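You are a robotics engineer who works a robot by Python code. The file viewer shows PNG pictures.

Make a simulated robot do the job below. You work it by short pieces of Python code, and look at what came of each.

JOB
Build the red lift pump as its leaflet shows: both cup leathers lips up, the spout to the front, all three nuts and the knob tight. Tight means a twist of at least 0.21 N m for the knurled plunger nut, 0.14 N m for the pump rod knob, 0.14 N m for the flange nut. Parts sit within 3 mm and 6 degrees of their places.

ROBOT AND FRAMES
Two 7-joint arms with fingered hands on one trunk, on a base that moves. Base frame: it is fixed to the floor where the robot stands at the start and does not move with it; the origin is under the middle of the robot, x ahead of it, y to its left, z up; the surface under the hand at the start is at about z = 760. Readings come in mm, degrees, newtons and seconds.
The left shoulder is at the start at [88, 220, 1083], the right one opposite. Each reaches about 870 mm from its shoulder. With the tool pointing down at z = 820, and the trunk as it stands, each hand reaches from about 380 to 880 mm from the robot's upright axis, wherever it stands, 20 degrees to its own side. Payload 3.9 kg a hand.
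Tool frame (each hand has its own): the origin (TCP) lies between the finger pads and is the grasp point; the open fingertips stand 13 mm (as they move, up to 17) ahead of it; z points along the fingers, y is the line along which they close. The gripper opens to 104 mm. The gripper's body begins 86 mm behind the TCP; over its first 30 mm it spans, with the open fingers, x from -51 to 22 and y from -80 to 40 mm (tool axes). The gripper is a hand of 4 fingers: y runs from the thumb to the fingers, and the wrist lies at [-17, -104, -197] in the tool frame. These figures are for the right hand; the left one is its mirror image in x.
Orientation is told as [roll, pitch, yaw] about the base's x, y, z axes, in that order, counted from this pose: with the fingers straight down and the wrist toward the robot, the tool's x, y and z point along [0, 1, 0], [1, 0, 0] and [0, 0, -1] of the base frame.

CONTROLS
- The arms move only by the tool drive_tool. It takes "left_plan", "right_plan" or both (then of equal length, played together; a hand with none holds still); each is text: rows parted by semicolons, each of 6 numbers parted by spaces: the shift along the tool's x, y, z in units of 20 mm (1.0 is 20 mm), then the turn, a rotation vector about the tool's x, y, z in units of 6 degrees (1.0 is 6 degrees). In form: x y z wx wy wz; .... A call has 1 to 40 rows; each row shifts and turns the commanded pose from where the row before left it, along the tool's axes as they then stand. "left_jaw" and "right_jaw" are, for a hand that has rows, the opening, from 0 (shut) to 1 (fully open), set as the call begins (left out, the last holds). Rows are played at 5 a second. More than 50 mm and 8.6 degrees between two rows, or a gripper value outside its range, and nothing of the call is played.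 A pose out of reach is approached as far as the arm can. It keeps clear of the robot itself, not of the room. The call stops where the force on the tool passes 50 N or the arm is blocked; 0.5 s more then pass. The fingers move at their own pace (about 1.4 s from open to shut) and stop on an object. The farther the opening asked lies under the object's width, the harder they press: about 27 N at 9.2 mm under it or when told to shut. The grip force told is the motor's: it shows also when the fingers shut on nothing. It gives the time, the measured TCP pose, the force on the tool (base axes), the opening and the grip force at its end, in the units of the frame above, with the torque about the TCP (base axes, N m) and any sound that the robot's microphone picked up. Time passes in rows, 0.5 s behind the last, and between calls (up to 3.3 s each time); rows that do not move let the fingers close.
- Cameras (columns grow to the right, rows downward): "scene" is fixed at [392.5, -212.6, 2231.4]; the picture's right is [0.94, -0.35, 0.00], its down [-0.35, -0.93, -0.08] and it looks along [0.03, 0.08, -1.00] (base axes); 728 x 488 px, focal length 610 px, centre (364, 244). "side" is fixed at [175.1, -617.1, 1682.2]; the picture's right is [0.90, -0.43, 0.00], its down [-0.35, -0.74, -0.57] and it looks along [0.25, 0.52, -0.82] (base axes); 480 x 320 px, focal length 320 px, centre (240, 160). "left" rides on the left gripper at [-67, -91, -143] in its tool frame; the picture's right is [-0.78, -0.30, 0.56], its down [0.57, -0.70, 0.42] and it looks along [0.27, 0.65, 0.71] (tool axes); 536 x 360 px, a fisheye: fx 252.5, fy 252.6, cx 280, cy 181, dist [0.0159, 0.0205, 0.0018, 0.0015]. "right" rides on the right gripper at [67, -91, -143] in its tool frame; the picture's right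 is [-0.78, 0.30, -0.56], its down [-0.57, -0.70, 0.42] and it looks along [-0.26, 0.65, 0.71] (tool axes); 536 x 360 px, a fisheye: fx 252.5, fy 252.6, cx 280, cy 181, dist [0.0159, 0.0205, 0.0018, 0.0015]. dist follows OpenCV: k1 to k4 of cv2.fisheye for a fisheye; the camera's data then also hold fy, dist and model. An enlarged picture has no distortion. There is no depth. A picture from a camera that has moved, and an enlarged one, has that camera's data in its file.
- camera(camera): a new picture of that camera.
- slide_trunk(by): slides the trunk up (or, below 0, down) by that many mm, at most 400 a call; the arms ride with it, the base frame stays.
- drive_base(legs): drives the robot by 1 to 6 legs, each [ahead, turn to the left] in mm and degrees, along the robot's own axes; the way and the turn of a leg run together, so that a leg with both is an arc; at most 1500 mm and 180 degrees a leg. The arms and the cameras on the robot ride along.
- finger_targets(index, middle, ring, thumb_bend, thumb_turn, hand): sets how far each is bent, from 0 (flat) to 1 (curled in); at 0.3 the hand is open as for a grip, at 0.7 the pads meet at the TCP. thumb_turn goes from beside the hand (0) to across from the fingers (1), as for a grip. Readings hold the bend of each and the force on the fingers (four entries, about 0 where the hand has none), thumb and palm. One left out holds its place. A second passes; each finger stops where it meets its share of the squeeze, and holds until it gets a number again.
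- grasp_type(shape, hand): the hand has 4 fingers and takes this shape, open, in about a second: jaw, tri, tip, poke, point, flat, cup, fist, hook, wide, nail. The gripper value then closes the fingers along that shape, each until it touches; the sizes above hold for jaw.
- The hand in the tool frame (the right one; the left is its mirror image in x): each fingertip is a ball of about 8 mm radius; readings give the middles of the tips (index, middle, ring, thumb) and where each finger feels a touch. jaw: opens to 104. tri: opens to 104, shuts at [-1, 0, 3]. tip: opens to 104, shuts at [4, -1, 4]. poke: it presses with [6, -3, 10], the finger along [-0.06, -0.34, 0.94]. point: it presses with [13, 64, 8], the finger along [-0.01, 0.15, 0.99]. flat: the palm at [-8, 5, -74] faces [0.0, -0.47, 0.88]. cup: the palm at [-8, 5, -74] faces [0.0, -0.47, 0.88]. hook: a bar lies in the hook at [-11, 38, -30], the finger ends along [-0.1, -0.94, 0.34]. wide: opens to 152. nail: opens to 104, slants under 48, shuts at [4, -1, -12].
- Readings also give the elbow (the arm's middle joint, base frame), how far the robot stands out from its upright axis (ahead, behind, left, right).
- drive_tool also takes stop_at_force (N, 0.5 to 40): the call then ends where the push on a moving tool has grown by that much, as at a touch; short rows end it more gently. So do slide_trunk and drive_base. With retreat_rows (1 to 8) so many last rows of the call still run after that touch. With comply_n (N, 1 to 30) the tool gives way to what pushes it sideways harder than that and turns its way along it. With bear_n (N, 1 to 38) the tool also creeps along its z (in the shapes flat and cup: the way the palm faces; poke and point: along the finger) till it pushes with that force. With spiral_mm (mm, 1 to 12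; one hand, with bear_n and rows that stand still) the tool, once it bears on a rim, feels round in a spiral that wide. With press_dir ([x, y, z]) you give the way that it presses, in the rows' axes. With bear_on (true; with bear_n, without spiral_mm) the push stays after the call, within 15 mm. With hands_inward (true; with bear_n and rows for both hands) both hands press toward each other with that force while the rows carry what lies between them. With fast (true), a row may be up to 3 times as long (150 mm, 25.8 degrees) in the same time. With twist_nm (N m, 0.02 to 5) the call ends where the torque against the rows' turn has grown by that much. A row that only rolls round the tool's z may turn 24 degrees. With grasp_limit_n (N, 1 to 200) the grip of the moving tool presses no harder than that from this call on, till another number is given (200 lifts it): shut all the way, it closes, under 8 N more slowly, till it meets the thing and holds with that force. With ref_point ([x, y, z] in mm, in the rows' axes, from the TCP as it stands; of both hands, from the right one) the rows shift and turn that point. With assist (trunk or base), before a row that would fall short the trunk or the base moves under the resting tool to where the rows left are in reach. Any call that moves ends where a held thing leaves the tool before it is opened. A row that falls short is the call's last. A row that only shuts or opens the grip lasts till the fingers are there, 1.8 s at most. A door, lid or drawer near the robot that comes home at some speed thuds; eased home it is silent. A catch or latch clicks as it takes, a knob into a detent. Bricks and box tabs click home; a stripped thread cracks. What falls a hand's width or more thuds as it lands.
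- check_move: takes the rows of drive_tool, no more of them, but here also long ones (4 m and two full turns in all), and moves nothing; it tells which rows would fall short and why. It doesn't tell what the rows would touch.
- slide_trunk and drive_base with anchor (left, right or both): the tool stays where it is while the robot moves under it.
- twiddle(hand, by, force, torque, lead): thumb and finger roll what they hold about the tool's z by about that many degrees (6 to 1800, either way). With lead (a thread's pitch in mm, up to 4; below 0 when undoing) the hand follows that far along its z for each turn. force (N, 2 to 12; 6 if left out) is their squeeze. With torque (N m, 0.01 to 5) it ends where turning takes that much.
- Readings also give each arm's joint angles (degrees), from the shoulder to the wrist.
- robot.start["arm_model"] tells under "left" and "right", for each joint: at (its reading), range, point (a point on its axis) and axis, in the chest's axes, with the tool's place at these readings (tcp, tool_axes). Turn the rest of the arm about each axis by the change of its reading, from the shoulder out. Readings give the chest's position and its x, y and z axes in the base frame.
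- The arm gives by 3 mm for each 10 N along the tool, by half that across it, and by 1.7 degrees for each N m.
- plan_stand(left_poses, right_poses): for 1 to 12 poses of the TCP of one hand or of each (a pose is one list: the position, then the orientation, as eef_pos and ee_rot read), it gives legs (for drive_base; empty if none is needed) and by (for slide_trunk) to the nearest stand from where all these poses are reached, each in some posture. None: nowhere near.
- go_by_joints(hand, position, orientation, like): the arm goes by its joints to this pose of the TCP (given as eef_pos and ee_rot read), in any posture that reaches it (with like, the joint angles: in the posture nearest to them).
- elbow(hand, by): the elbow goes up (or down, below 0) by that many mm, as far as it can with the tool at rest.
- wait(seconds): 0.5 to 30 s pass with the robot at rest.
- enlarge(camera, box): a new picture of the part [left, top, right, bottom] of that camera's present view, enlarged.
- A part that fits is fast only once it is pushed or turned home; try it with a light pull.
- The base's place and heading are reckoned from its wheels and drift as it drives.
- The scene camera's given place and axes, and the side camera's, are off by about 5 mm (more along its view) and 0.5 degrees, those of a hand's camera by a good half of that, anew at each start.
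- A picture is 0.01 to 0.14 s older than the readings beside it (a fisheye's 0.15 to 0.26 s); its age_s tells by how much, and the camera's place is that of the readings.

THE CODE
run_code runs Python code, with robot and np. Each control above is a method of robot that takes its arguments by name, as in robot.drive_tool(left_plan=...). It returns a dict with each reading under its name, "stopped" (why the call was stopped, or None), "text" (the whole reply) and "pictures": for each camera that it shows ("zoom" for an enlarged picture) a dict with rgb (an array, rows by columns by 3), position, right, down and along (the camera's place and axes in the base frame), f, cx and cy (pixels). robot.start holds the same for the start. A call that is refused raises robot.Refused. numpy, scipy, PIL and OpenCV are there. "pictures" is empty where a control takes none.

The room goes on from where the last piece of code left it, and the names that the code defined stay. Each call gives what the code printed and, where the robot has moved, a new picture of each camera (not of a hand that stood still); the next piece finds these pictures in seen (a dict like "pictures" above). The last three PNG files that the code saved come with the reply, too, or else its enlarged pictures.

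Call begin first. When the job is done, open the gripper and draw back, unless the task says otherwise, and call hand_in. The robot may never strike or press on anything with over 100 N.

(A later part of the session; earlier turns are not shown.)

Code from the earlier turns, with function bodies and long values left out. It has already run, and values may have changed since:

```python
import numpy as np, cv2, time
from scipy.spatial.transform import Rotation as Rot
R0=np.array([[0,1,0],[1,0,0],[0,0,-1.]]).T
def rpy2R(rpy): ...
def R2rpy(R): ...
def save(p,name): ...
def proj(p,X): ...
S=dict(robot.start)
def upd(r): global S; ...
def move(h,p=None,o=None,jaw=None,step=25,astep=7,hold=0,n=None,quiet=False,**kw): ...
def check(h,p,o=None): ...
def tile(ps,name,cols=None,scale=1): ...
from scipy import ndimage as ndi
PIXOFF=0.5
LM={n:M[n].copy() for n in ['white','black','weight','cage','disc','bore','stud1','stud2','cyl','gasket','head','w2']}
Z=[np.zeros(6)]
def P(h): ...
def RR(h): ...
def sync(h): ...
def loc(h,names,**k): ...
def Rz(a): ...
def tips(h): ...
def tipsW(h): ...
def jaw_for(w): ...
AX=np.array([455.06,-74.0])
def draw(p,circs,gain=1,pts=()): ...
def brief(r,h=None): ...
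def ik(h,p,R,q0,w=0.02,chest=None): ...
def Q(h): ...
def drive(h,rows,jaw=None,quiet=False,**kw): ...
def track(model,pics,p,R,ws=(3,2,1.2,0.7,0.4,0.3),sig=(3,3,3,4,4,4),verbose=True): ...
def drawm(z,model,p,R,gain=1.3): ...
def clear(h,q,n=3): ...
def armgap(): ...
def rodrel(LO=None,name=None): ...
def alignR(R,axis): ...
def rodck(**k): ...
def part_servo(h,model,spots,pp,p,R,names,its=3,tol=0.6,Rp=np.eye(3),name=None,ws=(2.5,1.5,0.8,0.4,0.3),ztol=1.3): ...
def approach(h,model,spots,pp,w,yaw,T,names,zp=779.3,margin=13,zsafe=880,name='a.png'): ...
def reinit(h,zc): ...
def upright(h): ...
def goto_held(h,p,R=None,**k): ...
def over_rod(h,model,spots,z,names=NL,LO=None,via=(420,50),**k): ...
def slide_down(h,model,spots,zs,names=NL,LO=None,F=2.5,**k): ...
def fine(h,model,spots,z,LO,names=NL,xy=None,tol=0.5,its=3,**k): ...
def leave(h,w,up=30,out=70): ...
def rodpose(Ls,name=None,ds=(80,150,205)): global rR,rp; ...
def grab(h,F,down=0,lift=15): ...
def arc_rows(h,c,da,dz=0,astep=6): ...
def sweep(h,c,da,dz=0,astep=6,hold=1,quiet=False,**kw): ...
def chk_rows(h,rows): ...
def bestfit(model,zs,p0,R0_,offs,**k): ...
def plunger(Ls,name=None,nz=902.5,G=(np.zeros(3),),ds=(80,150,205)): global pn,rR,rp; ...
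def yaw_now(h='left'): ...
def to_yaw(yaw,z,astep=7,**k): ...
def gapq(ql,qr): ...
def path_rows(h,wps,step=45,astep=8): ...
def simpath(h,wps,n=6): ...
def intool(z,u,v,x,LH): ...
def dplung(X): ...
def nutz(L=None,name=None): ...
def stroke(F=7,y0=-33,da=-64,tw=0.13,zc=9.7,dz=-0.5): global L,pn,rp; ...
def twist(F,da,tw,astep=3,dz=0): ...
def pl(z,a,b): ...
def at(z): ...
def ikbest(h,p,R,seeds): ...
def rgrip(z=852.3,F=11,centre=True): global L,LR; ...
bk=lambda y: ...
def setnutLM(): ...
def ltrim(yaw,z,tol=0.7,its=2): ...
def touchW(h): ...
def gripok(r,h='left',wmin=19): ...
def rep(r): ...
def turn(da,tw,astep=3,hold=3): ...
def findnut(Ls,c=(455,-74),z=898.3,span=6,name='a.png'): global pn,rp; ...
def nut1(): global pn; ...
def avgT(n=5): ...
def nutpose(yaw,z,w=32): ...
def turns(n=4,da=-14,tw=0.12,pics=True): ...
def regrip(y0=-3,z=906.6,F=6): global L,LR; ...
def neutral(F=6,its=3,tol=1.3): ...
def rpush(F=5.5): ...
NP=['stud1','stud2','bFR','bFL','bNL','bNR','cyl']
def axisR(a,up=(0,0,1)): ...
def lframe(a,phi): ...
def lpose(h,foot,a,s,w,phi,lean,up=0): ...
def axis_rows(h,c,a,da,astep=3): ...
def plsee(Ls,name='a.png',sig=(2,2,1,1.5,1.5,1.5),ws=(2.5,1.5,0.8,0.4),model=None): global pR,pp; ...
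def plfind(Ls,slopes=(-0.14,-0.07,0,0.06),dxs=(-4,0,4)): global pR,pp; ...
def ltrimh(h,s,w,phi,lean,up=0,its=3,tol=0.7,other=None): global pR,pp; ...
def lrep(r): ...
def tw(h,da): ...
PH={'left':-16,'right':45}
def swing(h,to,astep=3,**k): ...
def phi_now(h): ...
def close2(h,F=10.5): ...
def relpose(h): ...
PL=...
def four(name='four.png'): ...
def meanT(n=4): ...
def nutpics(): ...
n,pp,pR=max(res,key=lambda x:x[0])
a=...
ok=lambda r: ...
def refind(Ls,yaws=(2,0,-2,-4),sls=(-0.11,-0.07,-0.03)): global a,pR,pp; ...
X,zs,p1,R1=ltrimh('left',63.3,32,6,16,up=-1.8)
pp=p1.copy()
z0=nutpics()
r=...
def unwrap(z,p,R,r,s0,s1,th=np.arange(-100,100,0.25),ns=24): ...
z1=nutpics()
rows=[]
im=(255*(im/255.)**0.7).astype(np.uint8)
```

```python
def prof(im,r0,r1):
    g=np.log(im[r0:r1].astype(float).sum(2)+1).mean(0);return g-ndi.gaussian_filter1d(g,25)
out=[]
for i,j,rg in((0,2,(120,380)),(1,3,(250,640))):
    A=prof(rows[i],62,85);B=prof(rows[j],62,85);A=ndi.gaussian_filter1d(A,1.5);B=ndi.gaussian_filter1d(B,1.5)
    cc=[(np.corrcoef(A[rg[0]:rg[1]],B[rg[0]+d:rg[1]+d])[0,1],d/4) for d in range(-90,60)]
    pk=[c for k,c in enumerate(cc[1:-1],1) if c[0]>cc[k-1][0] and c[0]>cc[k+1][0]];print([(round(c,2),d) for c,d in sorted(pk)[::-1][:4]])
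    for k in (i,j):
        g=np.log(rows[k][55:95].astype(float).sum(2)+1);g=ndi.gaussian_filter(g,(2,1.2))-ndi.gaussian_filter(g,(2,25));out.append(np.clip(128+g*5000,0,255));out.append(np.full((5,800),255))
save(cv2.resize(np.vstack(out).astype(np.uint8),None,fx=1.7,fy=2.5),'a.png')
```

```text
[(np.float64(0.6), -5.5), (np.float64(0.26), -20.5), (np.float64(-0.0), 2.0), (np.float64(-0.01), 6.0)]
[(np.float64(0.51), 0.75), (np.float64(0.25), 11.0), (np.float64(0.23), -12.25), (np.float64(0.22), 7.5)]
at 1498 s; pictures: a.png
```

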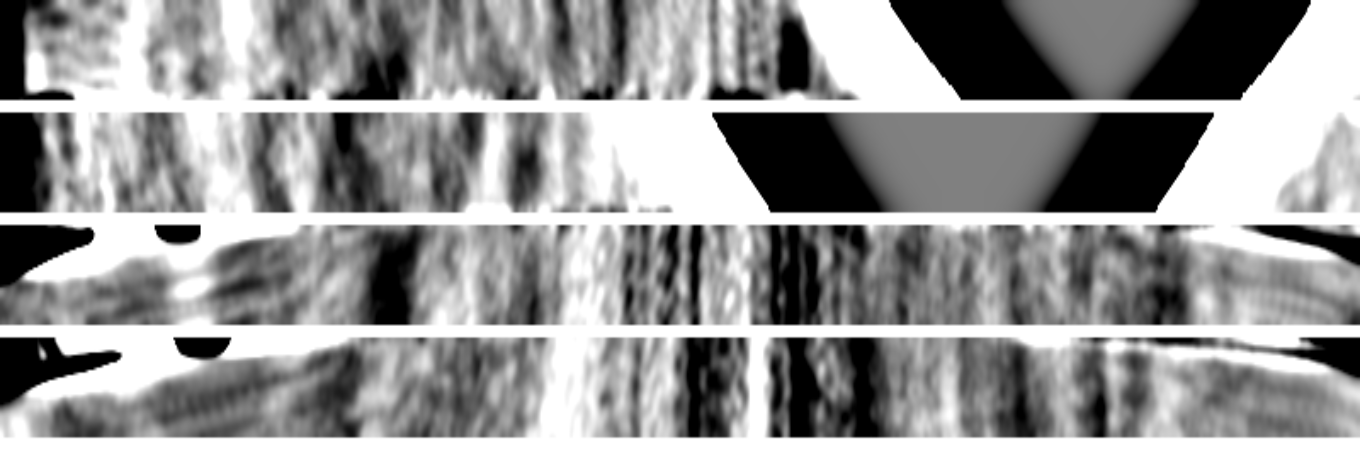

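```python
for h,to in (('left',-16.5),('right',41)):
    r=swing(h,to,astep=1.25,twist_nm=0.15,hold=0);print(h,to,end='');Ta=lrep(r)
    m=meanT(2)
    if not ok(r) or m[0]>0.325: break
z2=nutpics()
# unwind elastic twist only
r=swing('right',PH['right']-3,astep=1.5,hold=0);lrep(r)
r=swing('left',PH['left']+3,astep=1.5,hold=0);lrep(r)
m=meanT(2);print(PH)
tile([draw(z,[],1.5) for z in z2+nutpics()],'a.png',3,0.8)
```

```text
left -16.5  F(u,a,n) [ 2.  -0.7 -1.3] Ta 0.29 ff 21.2 17.4 gf 20.5 w 22.7 tips [-8.4, 19.2, 4.5] [0.2, -18.2, 1.8] | R Ta -0.27 16.5 18.0 39.1 
  mean Ta L 0.168 R -0.154  (sd 0.005 0.021)
right 41  F(u,a,n) [ 3.6 -0.7 -0.8] Ta 0.24 ff 21.8 18.2 gf 20.1 w 23.0 tips [-7.8, 17.6, 4.3] [0.3, -18.9, 2.2] | R Ta -0.18 16.0 18.2 39.0 
  mean Ta L 0.205 R -0.205  (sd 0.005 0.002)
  F(u,a,n) [ 2.5 -0.5 -1.2] Ta 0.14 ff 20.0 17.9 gf 20.8 w 22.9 tips [-7.8, 17.6, 4.3] [1.0, -19.1, 2.2] | R Ta -0.07 15.6 17.8 39.0 
  F(u,a,n) [2.7 0.2 0.2] Ta 0.03 ff 19.4 18.2 gf 20.1 w 22.8 tips [-7.8, 17.6, 4.3] [1.0, -19.1, 2.2] | R Ta -0.05 15.2 17.6 39.0 
  mean Ta L 0.068 R -0.071  (sd 0.003 0.005)
{'left': -13.5, 'right': 38}
at 1505 s; pictures: scene, side, a.png
```

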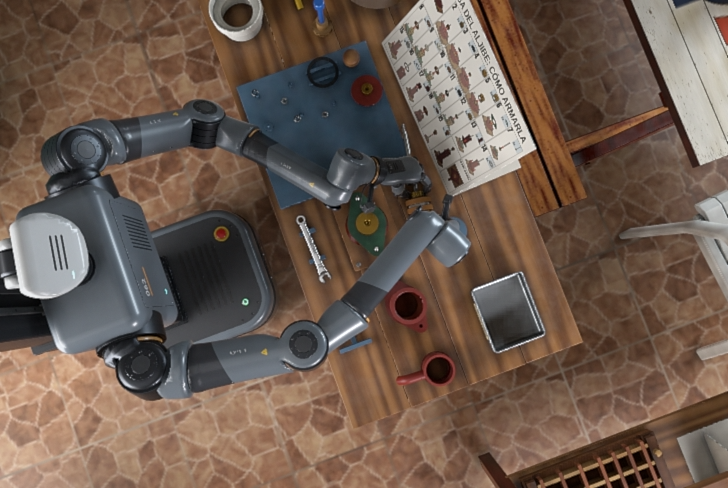

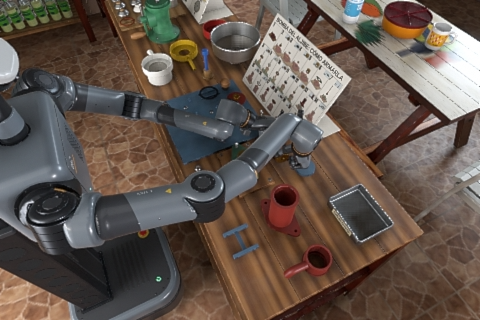

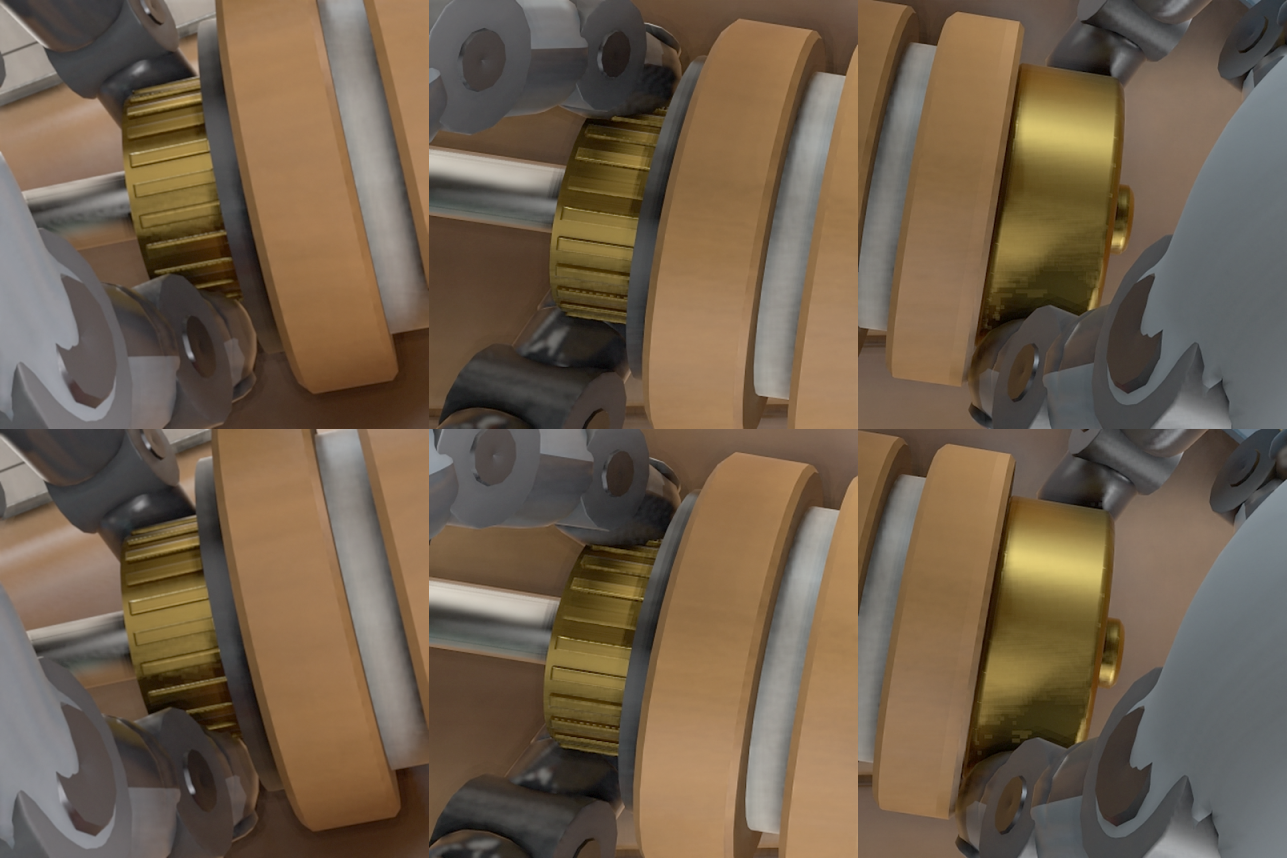

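```python
print([k for k in S if not k.startswith(('left','right'))])
print({k:S[k] for k in S if 'sound' in k or 'heard' in k})
r=swing('left',PH['left']+2,astep=1.5,hold=0);lrep(r)
r=drive('left',Z*4,jaw=jaw_for(38),quiet=True);lrep(r)
sync('left');PH['left']=round(phi_now('left'),1)
r=swing('left',9,astep=2,stop_at_force=3,hold=1);print(armgap(),clear('left',Q('left')))
Ll=loc('left',NP);Lr=loc('right',NP)
refind([Ll,Lr],yaws=(1,-1),sls=(-0.07,-0.03))
```

```text
['stopped', 'text', 'clock', 'trunk travel left (down, up)', 'robot x, y, heading', 'stands out', 'chest position', 'chest axes', 'pictures', 'arm_model', 'stopped in row 8 (left hand)', 'stopped in row 3 (left hand)', 'stopped in row 4 (left hand)', 'stopped in row 14 (left hand)', 'stopped in row 4 (right hand)', 'stopped in row 14 (right hand)', 'stopped in row 11 (left hand)', 'stopped in row 22 (left hand)', 'stopped in row 6 (left hand)', 'stops so far', 'stopped in row 1 (left hand)', 'stopped in row 5 (left hand)', 'stopped in row 13 (left hand)', 'stopped in row 7 (right hand)', 'stopped in row 2 (right hand)', 'stopped in row 1 (right hand)', 'stopped in row 3 (right hand)']
{}
  F(u,a,n) [1.4 0.5 0.4] Ta -0.00 ff 17.9 18.1 gf 19.0 w 22.5 tips [-7.6, 17.4, 3.0] [-0.1, -19.8, 2.8] | R Ta 0.04 16.0 17.3 39.3 
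  F(u,a,n) [ 0.2 -0.1  0.3] Ta 0.00 ff 0.0 0.0 gf 0.1 w 38.2 tips [-8.1, 26.3, 3.9] [-0.5, -27.3, 2.8] | R Ta -0.03 16.9 16.5 39.1 
[(45, 'cam', 'cam'), (45, 'cam', 'neck')] [(39, 'palm', 'leaflet'), (64, 'neck', 'flange'), (65, 'neck', 's1')]
loc left [593.47 -40.43 787.95] [-17.58  11.06   2.13] corr [-0.17  0.66 -0.33] {'bFR': (0.05, 0.6)}
loc right [ 585.6  -109.44  792.91] [ 17.37  39.86 -24.96] corr [ 1.53 -1.97 -0.34] {'bFR': (0.06, 0.7), 'bFL': (0.06, 0.7)}
  plunger [ 582.62 -109.21  791.68] axis [0.158, 0.986, -0.054] tip [619.81 122.29 779.11] 154
left [[27.2977124203248, 66.33215252597454, -2.280783222868584], [-26.742160406856815, 62.96516069835866, -1.7464510651213931]] 8.908025681930976
right [[29.097132293754928, 5.207865530702261, 2.0598362602181837], [-28.931815875630157, 7.280140381776708, 2.1426088186426075]] 37.963006047898084
at 1511 s; pictures: scene, left, side, a.png
```

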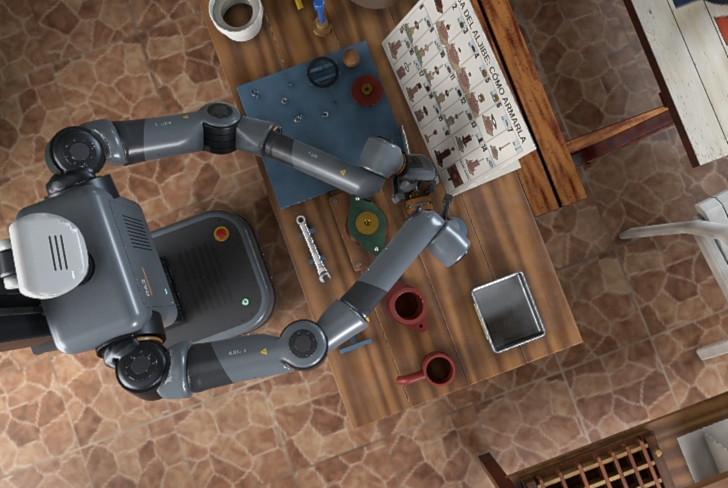

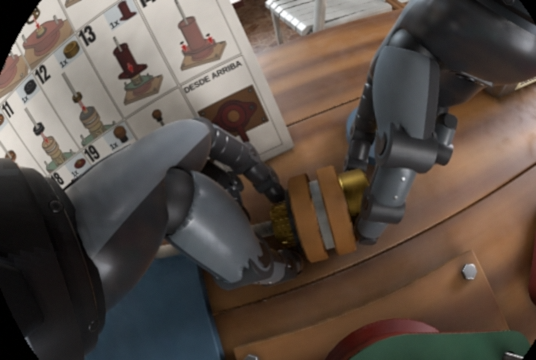

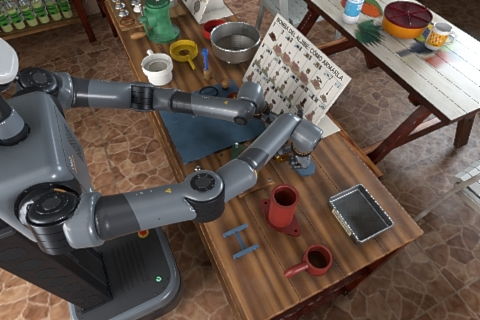

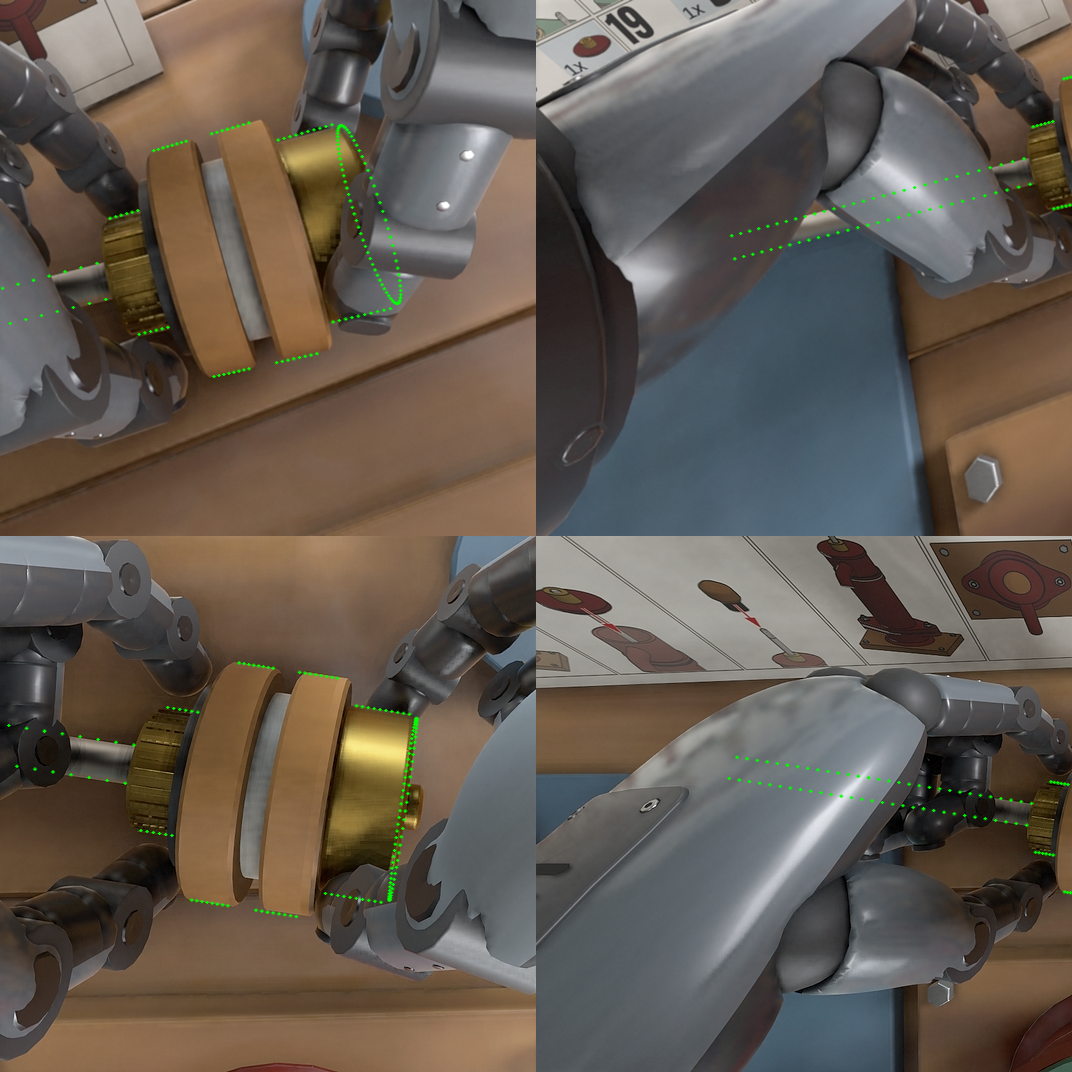

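```python
PH['left']=9
p,R=lpose('left',pp,a,63.8,32,9,16,up=-2)
r=move('left',p,R,step=2,astep=1,hold=1,quiet=True,stop_at_force=3)
X,zs,p1,R1=ltrimh('left',63.4,32,9,16,up=-2.2,tol=0.9)
T=tipsW('left')[[0,3]];print(((T-p1)@lframe(R1[:,2],phi_now('left'))),R1[:,2])
r=drive('left',Z*5,jaw=jaw_for(29),grasp_limit_n=200,quiet=True);lrep(r)
LOG=[]
if np.linalg.norm(r['left_contact_force'])<3.5:
    r=drive('left',Z*4,jaw=jaw_for(22.5),grasp_limit_n=200,quiet=True);lrep(r);print(r.get('left_touch'))
    if gripok(r,'left',22) and np.linalg.norm(r['left_contact_force'])<4:
        r=drive('left',Z*4,jaw=jaw_for(15.0),grasp_limit_n=200,quiet=True);lrep(r);print(r.get('left_touch'))
        pp=p1.copy()
        if gripok(r,'left',20):
            LOG.append((9,meanT(2),nutpics()))
            for to in (3,-2,-6,-10,-13,-16):
                r=swing('left',to,astep=1.7,twist_nm=0.33,hold=0);print(to,end='');Ta=lrep(r)
                m=meanT(2);LOG.append((to,m,nutpics()))
                if not ok(r) or m[0]>0.33: break
tile([draw(z,[],1.5) for z in nutpics()],'a.png',3,0.8)
```

```text
left err [-1.05 -0.89  1.66] obj shift [-0.85  0.07  1.46] 79 ['bFR']
   left err [ 0.63  0.01 -0.23] obj shift [-0.27 -0.02 -0.61] 72 ['bFR']
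[[ 26.37  65.64  -1.36]
 [-27.65  61.88  -0.9 ]] [ 0.16  0.98 -0.07]
  F(u,a,n) [ 0.6 -0.4  1.4] Ta 0.00 ff 1.2 0.9 gf 1.2 w 27.6 tips [-9.4, 20.4, 4.2] [-0.4, -22.3, 3.2] | R Ta 0.04 16.7 16.2 38.7 
  F(u,a,n) [-0.1 -1.3  0.8] Ta -0.03 ff 8.2 8.3 gf 7.3 w 24.0 tips [-8.7, 19.3, 4.1] [0.2, -20.8, 3.4] | R Ta 0.01 16.7 16.0 38.8 
[[-7.4, 13.4, 3.6], None, None, [-1.2, -14.9, 2.0]]
  F(u,a,n) [ 1.1 -1.6  0.7] Ta 0.01 ff 22.4 22.0 gf 22.6 w 22.4 tips [-8.2, 18.4, 3.9] [1.0, -20.1, 2.3] | R Ta -0.05 16.2 16.3 39.0 
[[-7.8, 15.0, 4.1], None, None, [-0.4, -14.8, 2.8]]
  mean Ta L 0.013 R -0.044  (sd 0.017 0.026)
3  F(u,a,n) [-2.3 -0.3  0.4] Ta 0.13 ff 20.7 22.3 gf 22.3 w 22.6 tips [-8.0, 19.1, 3.6] [-0.8, -19.5, 1.4] | R Ta -0.11 16.6 16.3 39.1 
  mean Ta L 0.152 R -0.127  (sd 0.005 0.025)
-2  F(u,a,n) [-0.7 -0.2  0.5] Ta 0.28 ff 21.6 22.6 gf 22.5 w 22.6 tips [-8.0, 19.1, 3.6] [-1.0, -18.7, 2.1] | R Ta -0.27 17.6 16.0 39.1 
  mean Ta L 0.231 R -0.241  (sd 0.014 0.003)
-6  F(u,a,n) [-2.1 -0.6  1.1] Ta 0.30 ff 21.9 24.0 gf 22.6 w 22.6 tips [-8.0, 19.1, 3.6] [-1.0, -18.7, 2.1] | R Ta -0.28 17.9 16.3 38.7 
  mean Ta L 0.304 R -0.270  (sd 0.023 0.023)
-10  F(u,a,n) [-2.5  1.   1.1] Ta 0.29 ff 22.6 24.1 gf 22.8 w 22.6 tips [-8.7, 20.0, 4.1] [-0.5, -19.0, 1.9] | R Ta -0.24 17.5 16.6 39.2 
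  mean Ta L 0.330 R -0.321  (sd 0.016 0.003)
-13  F(u,a,n) [-2.   1.8  0.1] Ta 0.34 ff 22.7 24.5 gf 23.1 w 22.6 tips [-8.7, 20.0, 4.1] [-0.5, -19.0, 1.9] | R Ta -0.34 17.7 16.8 39.2 
  mean Ta L 0.326 R -0.303  (sd 0.020 0.007)
-16  F(u,a,n) [-2.1  0.3  0.6] Ta 0.25 ff 22.0 23.5 gf 22.5 w 22.5 tips [-8.7, 20.0, 4.1] [0.3, -18.8, 1.9] | R Ta -0.24 16.8 16.0 38.7 
  mean Ta L 0.253 R -0.239  (sd 0.014 0.005)
at 1534 s; pictures: scene, left, side, a.png
```

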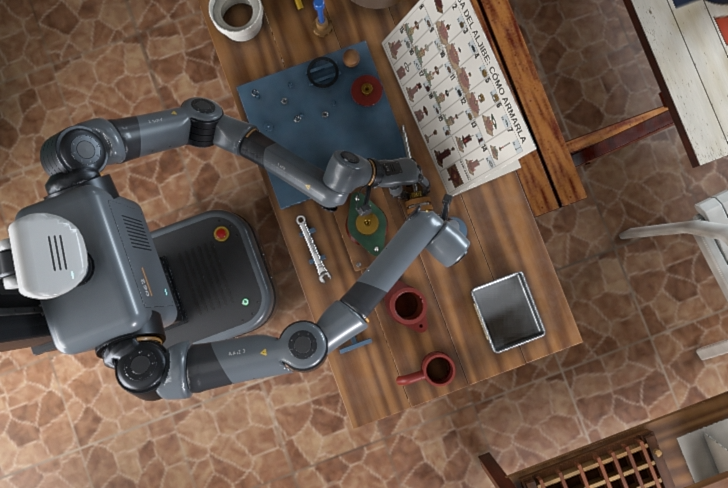

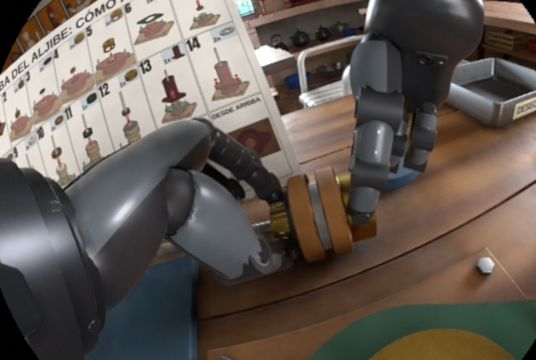

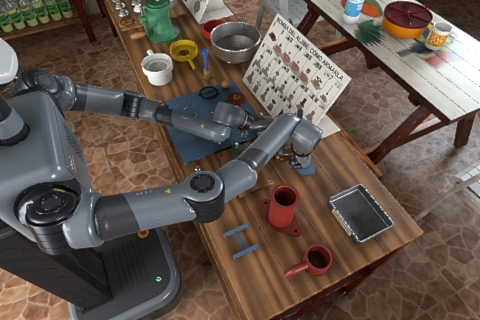

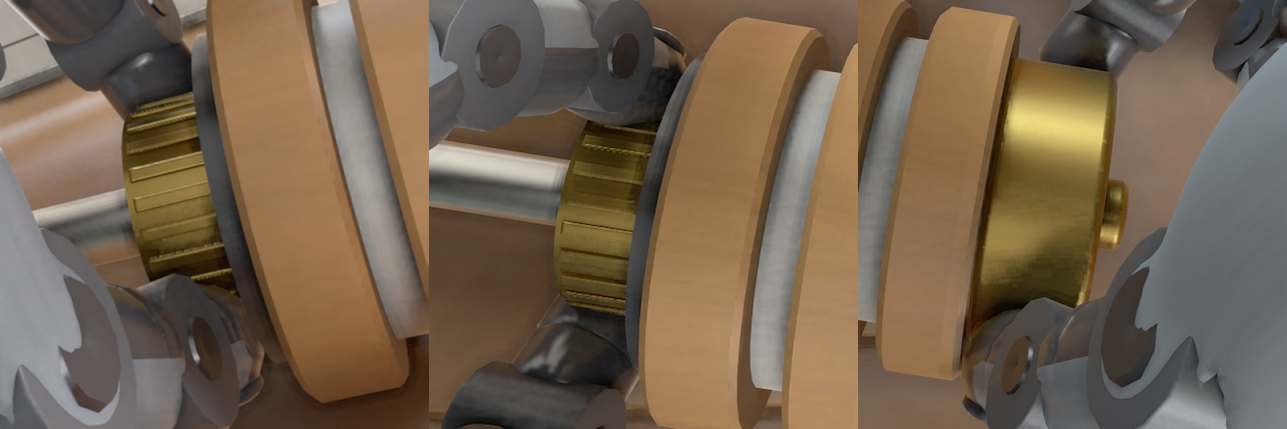

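```python
for to in (-12,-9,-7):
    r=swing('left',to,astep=1.5,hold=0);Ta=lrep(r)
    if Ta<0.07: break
r=drive('left',Z*4,jaw=jaw_for(42),quiet=True);lrep(r)
sync('left')
n=lframe(a,PH['left'])[:,2]
r=move('left',P('left')+n*45+a*8,step=5,quiet=True,stop_at_force=4)
r=move('left',P('left')+[-20,40,70],step=12,quiet=True,stop_at_force=6)
r=move('left',[480,200,950],rpy2R([0,0,0]),quiet=True)
print(clear('left',Q('left')),armgap(),Q('left'))
brief(r)
four()
```

```text
F(u,a,n) [-0.7 -0.4  1.3] Ta 0.09 ff 22.5 22.7 gf 22.5 w 22.5 tips [-8.3, 19.4, 3.1] [0.3, -18.8, 1.9] | R Ta -0.14 16.6 16.1 39.1 
  F(u,a,n) [2.2 0.2 1. ] Ta 0.06 ff 22.3 21.4 gf 22.6 w 22.5 tips [-8.3, 19.4, 3.1] [0.3, -18.8, 1.9] | R Ta -0.09 16.6 15.9 39.1 
  F(u,a,n) [ 0.1  0.5 -0.4] Ta 0.01 ff 0.1 0.0 gf 0.1 w 42.2 tips [-8.6, 27.1, 4.4] [-0.3, -29.9, 2.7] | R Ta -0.02 16.5 15.6 38.5 
[(170, 'upper', 'table'), (186, 'fore', 'table'), (206, 'palm', 'bottle')] [(286, 'palm', 'cam'), (301, 'cam', 'cam')] [ 43.   51.6 -24.9 116.8  44.8 -94.5  47.7]
L pos [481.4 201.4 950.3] rot [ 0.1 -0.5  0. ] F [-1.  -0.9 -0.6] T [-0.03 -0.05  0.01] w 42.2 gf 0.1 t 1546.1
R pos [ 585.9 -108.5  793.2] rot [ 17.4  39.8 -24.9] F [ 0.4 -1.7  0.9] T [ 0.   -0.02 -0.06] w 39.0 gf 16.4 t 1546.1
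   touch [[8.2, 22.1, 4.8], None, None, [1.1, -24.9, 3.7]] ff [16.7, 0.0, 0.1, 0.0, 16.0]
  extra {'stops so far': '1, the hardest at 61 N'}
at 1546 s; pictures: scene, left, side, four.png
```

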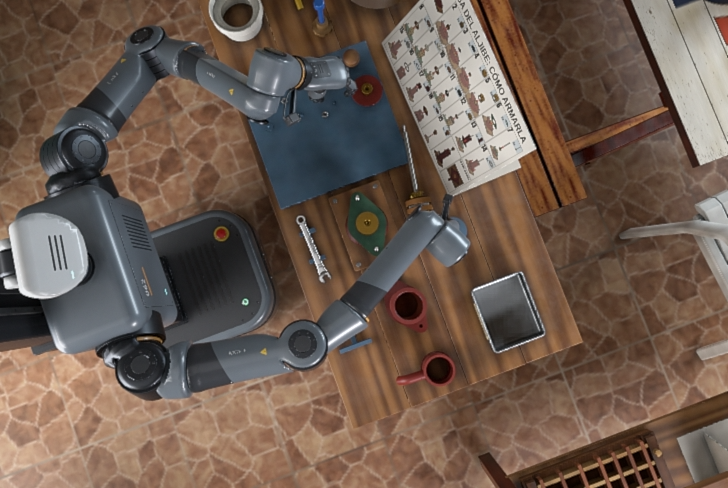

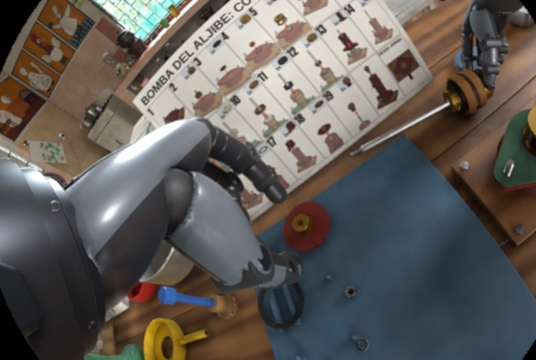

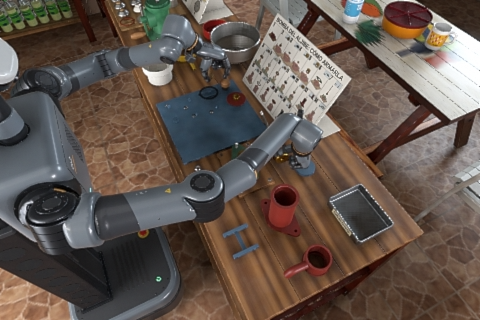

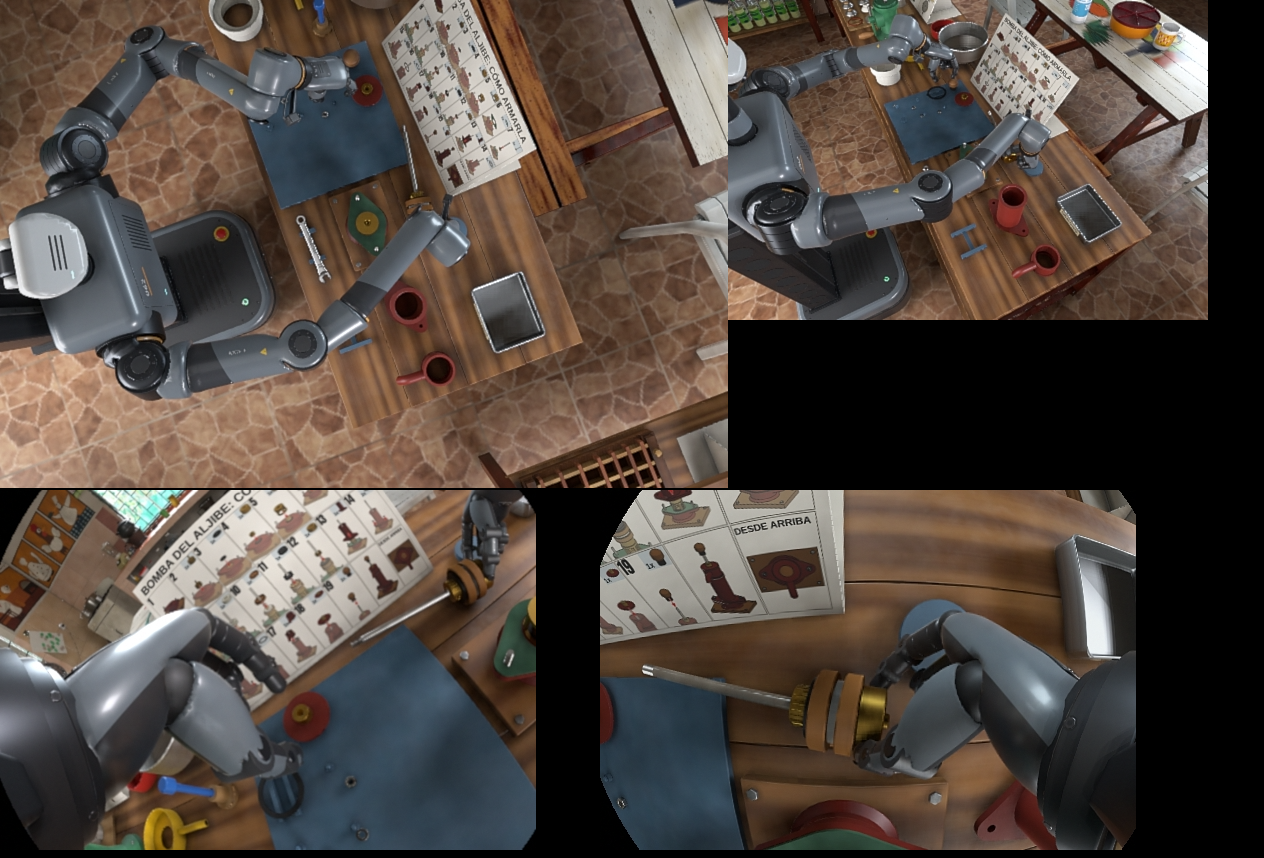

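```python
import glob
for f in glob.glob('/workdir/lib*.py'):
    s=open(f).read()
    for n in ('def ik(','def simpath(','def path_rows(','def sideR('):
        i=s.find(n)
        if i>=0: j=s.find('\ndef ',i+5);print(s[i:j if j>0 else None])
def Rx(d): return Rot.from_euler('x',d,degrees=True).as_matrix()
def tpose(Fm,foot,s,lean,up=0,m=(-0.4,0,3.7)):
    R=Fm@Rx(lean)@R0;return np.array(foot)+Fm@np.array([0,s,up])-R@np.array(m),R
def Fup(psi):
    n=-np.array([np.cos(np.radians(psi)),np.sin(np.radians(psi)),0]);z=np.array([0,0,1.]);return np.array([np.cross(z,n),z,n]).T
foot=np.r_[AX,843.7]
q0=Q('right');print(q0)
for lean in(-10,-18):
    for phi in (0,10):
        p,R=tpose(lframe(a,phi),pp,35.5,lean,-2);o=ik('right',p,R,q0);print('lying',lean,phi,R2rpy(R),o,clear('right',o[0]))
    for psi in(20,35,50,65,80,95):
        p,R=tpose(Fup(psi),foot,35.5,lean,-2);o=ik('right',p,R,np.array([54,69,-7,99,72,-100,21.]));print('up',lean,psi,o,clear('right',o[0]))
```

```text
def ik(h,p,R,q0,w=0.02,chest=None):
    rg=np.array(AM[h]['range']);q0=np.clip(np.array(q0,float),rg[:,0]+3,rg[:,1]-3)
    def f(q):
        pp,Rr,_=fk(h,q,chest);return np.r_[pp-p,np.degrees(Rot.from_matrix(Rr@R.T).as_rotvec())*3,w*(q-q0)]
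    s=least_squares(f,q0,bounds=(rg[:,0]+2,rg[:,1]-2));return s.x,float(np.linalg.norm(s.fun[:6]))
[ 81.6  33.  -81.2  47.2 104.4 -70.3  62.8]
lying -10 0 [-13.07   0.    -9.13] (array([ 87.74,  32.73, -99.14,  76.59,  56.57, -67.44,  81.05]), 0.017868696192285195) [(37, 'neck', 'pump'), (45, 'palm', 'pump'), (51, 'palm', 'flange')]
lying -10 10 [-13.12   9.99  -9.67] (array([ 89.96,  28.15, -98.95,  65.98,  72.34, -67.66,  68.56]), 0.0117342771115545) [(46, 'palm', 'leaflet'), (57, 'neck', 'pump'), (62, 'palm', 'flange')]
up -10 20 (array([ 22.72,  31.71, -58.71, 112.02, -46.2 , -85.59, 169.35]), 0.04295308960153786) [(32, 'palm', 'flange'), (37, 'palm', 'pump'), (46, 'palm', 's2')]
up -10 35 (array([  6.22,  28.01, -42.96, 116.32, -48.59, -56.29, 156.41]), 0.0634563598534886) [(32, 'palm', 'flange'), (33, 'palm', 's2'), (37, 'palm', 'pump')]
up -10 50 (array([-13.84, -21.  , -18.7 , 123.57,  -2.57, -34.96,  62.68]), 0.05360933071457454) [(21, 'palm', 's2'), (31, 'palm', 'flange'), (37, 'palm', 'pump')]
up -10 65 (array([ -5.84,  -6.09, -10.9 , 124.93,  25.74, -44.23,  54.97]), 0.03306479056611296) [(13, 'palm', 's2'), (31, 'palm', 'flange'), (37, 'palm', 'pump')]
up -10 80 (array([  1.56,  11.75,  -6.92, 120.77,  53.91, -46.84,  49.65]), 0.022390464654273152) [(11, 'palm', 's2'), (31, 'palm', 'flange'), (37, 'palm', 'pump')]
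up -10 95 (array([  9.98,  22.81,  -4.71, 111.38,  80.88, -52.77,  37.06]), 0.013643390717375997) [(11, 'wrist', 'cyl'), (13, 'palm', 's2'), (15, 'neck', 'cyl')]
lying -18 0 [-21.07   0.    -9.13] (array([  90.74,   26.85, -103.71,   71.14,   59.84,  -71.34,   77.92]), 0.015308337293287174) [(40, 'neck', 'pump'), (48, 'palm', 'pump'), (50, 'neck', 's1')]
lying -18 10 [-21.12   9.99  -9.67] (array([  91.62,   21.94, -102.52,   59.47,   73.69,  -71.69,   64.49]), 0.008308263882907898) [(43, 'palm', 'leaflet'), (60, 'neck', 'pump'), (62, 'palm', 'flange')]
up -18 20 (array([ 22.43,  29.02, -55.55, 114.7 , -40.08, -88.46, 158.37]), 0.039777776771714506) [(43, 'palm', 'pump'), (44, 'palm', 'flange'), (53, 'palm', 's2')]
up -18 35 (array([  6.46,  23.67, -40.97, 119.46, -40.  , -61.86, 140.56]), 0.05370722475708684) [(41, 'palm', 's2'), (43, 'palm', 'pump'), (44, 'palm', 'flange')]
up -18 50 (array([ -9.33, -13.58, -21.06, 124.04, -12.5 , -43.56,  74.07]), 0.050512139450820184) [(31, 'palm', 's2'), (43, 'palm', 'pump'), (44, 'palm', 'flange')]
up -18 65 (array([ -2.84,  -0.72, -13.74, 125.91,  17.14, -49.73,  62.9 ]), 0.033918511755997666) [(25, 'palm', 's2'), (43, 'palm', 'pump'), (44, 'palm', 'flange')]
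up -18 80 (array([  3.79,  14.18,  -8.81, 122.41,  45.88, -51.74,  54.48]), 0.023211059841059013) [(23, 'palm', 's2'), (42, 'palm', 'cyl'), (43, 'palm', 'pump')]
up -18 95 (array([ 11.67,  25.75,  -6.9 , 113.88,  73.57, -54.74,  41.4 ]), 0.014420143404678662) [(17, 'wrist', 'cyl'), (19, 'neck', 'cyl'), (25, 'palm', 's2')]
at 1546 s; pictures: none, as the robot has not moved
```

```python
r=drive('right',Z*5,jaw=jaw_for(62),quiet=True);brief(r,'right')
sync('right')
r=move('right',P('right')-RR('right')[:,2]*45+[-8,0,5],step=5,quiet=True,stop_at_force=4)
p,R=tpose(lframe(a,3),pp,35.5,-18,75)
print(check('right',p,R)[:150])
r=move('right',P('right')+[-10,0,45],step=12,quiet=True,stop_at_force=6)
r=move('right',p,R,step=15,astep=5,quiet=True,hold=1)
upd(robot.grasp_type(shape='tri',hand='right'))
print(Q('right'),clear('right',Q('right')),tips('right'))
Ll=loc('left',NP);Lr=loc('right',NP)
plfind([Ll,Lr],slopes=(-0.14,-0.1,-0.06),dxs=(-6,0,6,12));a=pR[:,2].copy()
```

```text
R pos [ 584.7 -107.4  794.6] rot [ 17.5  39.9 -24.7] F [-0.22  0.03  0.43] T [ 0.01 -0.01  0.  ] w 63.3 gf 0.1 t 1548.2
   touch [[6.0, 39.7, 13.6], None, None, None] ff [1.4, 0.0, 0.0, 0.0, 0.1]
  extra {'stops so far': '1, the hardest at 61 N'}
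every row is in reach
right fingertips at the last pose, as now bent (base frame): [[632.0, -68.0, 857.0], [593.0, -63.0, 913.0], [589.0, -77.0, 928.0
[  99.3   27.7 -103.9   69.1   72.2  -73.5   69.9] [(82, 'palm', 'leaflet'), (116, 'neck', 'pump'), (123, 'palm', 'pump')] [[ 11.7  54.3   4.5]
 [-11.3  54.3   4. ]
 [-30.6  -6.9 -54.3]
 [  0.2 -59.7   0.5]]
loc left [480.32 201.52 952.15] [ 0.16 -0.23  0.02] corr [-0.89  0.59  0.64] {'stud1': (0.06, 1.0), 'bFL': (0.08, 0.6)}
loc right [594.21 -69.41 867.84] [-21.22   3.24  -9.6 ] corr [ 0.42  1.   -0.22] {'bFR': (0.08, 0.5), 'bFL': (0.07, 0.6)}
  plunger [ 580.66 -105.51  792.04] axis [0.165, 0.982, -0.087] tip [619.52 125.15 771.62] 250
at 1565 s; pictures: scene, right, side, a.png
```

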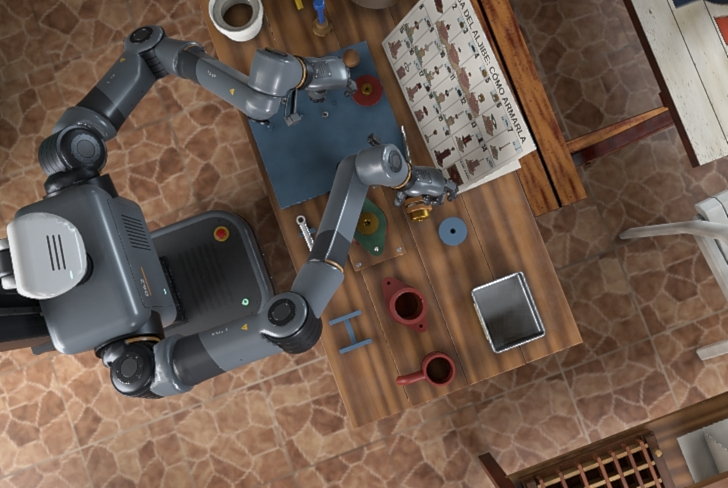

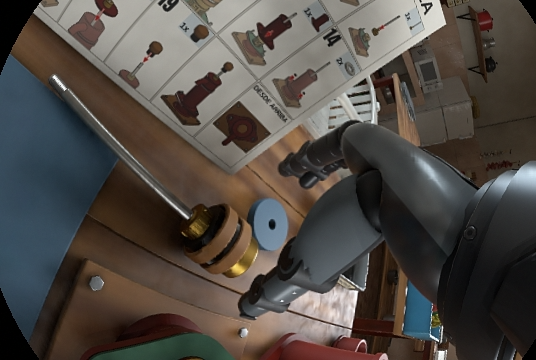

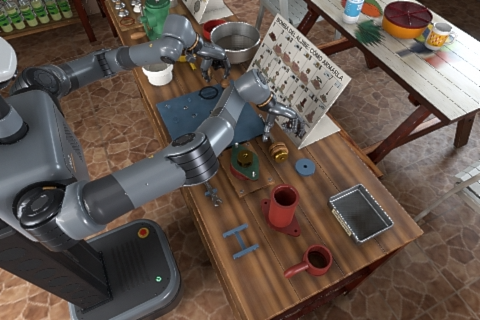

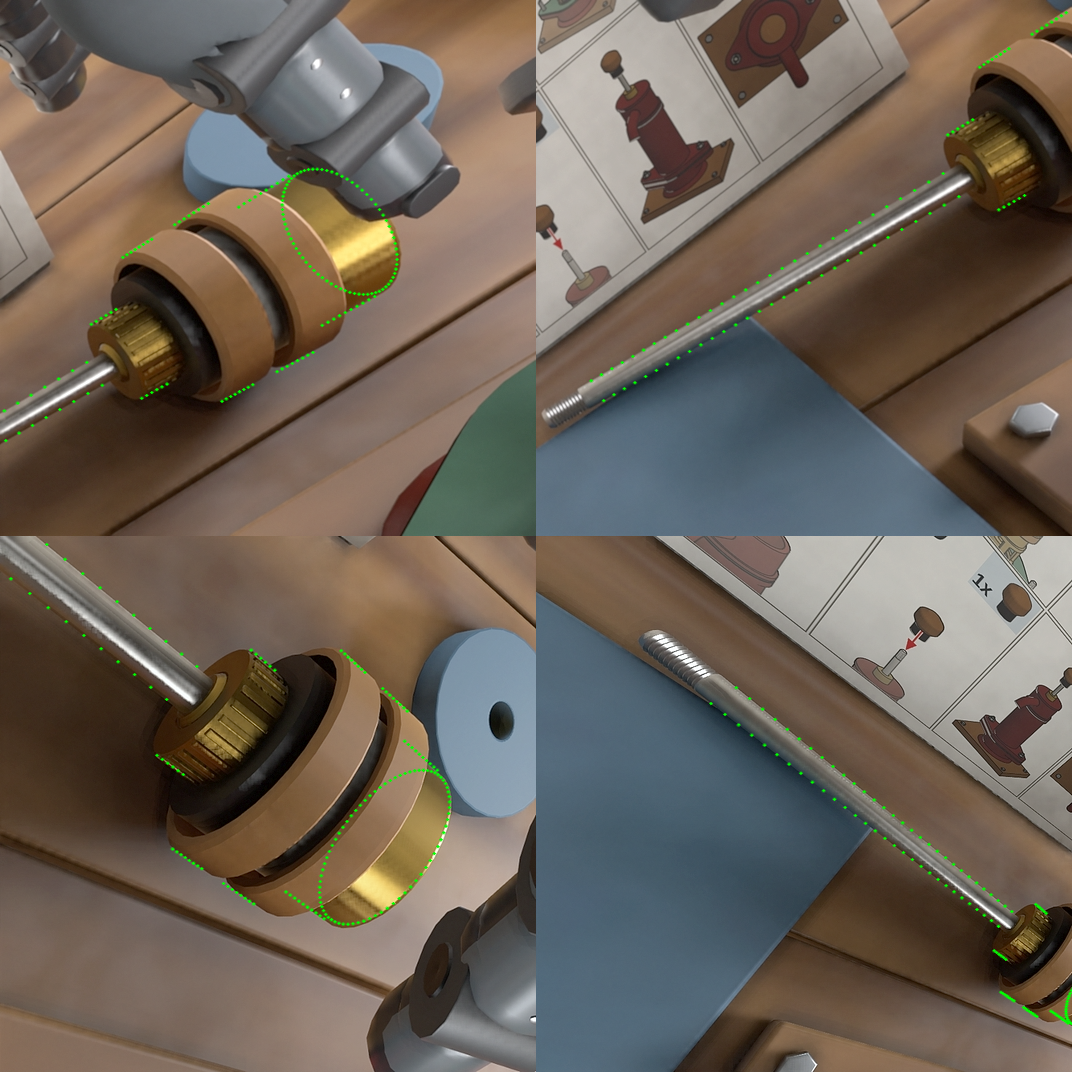

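```python
print({k:LM[k] for k in('bFR','bFL')})
LEAN=-18;PHI=3
def tservo(up,its=3,tol=0.8):
    for i in range(its+1):
        X=loc('right',NP,verbose=False);zs=[z for z in (X.look(pp+a*35,58),X.look(pp+a*130,80)) if z is not None]
        p1,R1=track(PL,zs,pp,pR,sig=(1.5,1.5,1.5,0.5,0.5,0.5),ws=(2.5,1.5,0.8,0.4),verbose=False)
        p,R=tpose(lframe(a,PHI),p1,35.5,LEAN,up);e=p-X.p;m=np.linalg.norm(e);print('  err',e,'obj shift',p1-pp,LASTINL,X.n)
        if m<tol or i==its: break
        move('right',X.p+e*max(0.5,(m-0.4)/m),R,step=2,hold=1,quiet=True,stop_at_force=3)
    return X,zs,p1,R1
p,R=tpose(lframe(a,PHI),pp,35.5,LEAN,38)
r=move('right',p,R,jaw=jaw_for(74),step=8,astep=3,hold=2,quiet=True,stop_at_force=4)
print(tips('right'))
X,zs,p1,R1=tservo(38,its=1,tol=1.2)
p,R=tpose(lframe(a,PHI),p1,35.5,LEAN,-1)
r=move('right',p,R,step=4,hold=1,quiet=True,stop_at_force=3)
if not r['stopped']: X,zs,p1,R1=tservo(-2.5)
print((tipsW('right')-p1)@lframe(a,PHI))
Ll=loc('left',NP)
tile([drawm(z,PL,p1,R1) for z in zs]+[draw(Ll.look(pp+a*35,70),[],1.3)],'a.png',3,0.8)
```

```text
{'bFR': array([ 507.15, -156.08,  779.17,    4.9 ,   30.  ]), 'bFL': array([507.52,   8.13, 779.28,   4.9 ,  30.  ])}
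[[ 10.9  43.8   3.2]
 [-11.6  45.6   4.2]
 [-30.6  -6.9 -54.3]
 [  0.2 -44.7   2.7]]
  err [ 0.44 -3.33 -0.09] obj shift [-0.03 -2.95 -0.75] 146 ['bFR', 'bFL']
  err [0.26 1.06 1.4 ] obj shift [-0.18 -0.92  0.47] 126 ['bFR', 'bFL']
  err [ 0.48 -1.35 -3.45] obj shift [ 0.89 -1.25 -1.49] 134 ['bFR', 'bFL']
  err [ 0.52  0.93 -0.81] obj shift [ 0.97 -0.42 -1.92] 126 ['bFR', 'bFL']
  err [ 0.33  1.07 -0.48] obj shift [ 1.17 -0.33 -2.25] 120 ['bFR', 'bFL']
  err [-0.69  0.57  0.65] obj shift [ 0.64  0.02 -1.28] 124 ['bFR', 'bFL']
[[ 44.61  45.84  -6.42]
 [ 46.36  24.13  -0.38]
 [ -5.8   24.46  61.41]
 [-43.9   36.16  -2.13]]
loc left [480.81 201.33 951.17] [ 0.12 -0.23 -0.02] corr [-0.4   0.41 -0.32] {'bFL': (0.02, 0.5)}
at 1578 s; pictures: scene, right, side, a.png
```

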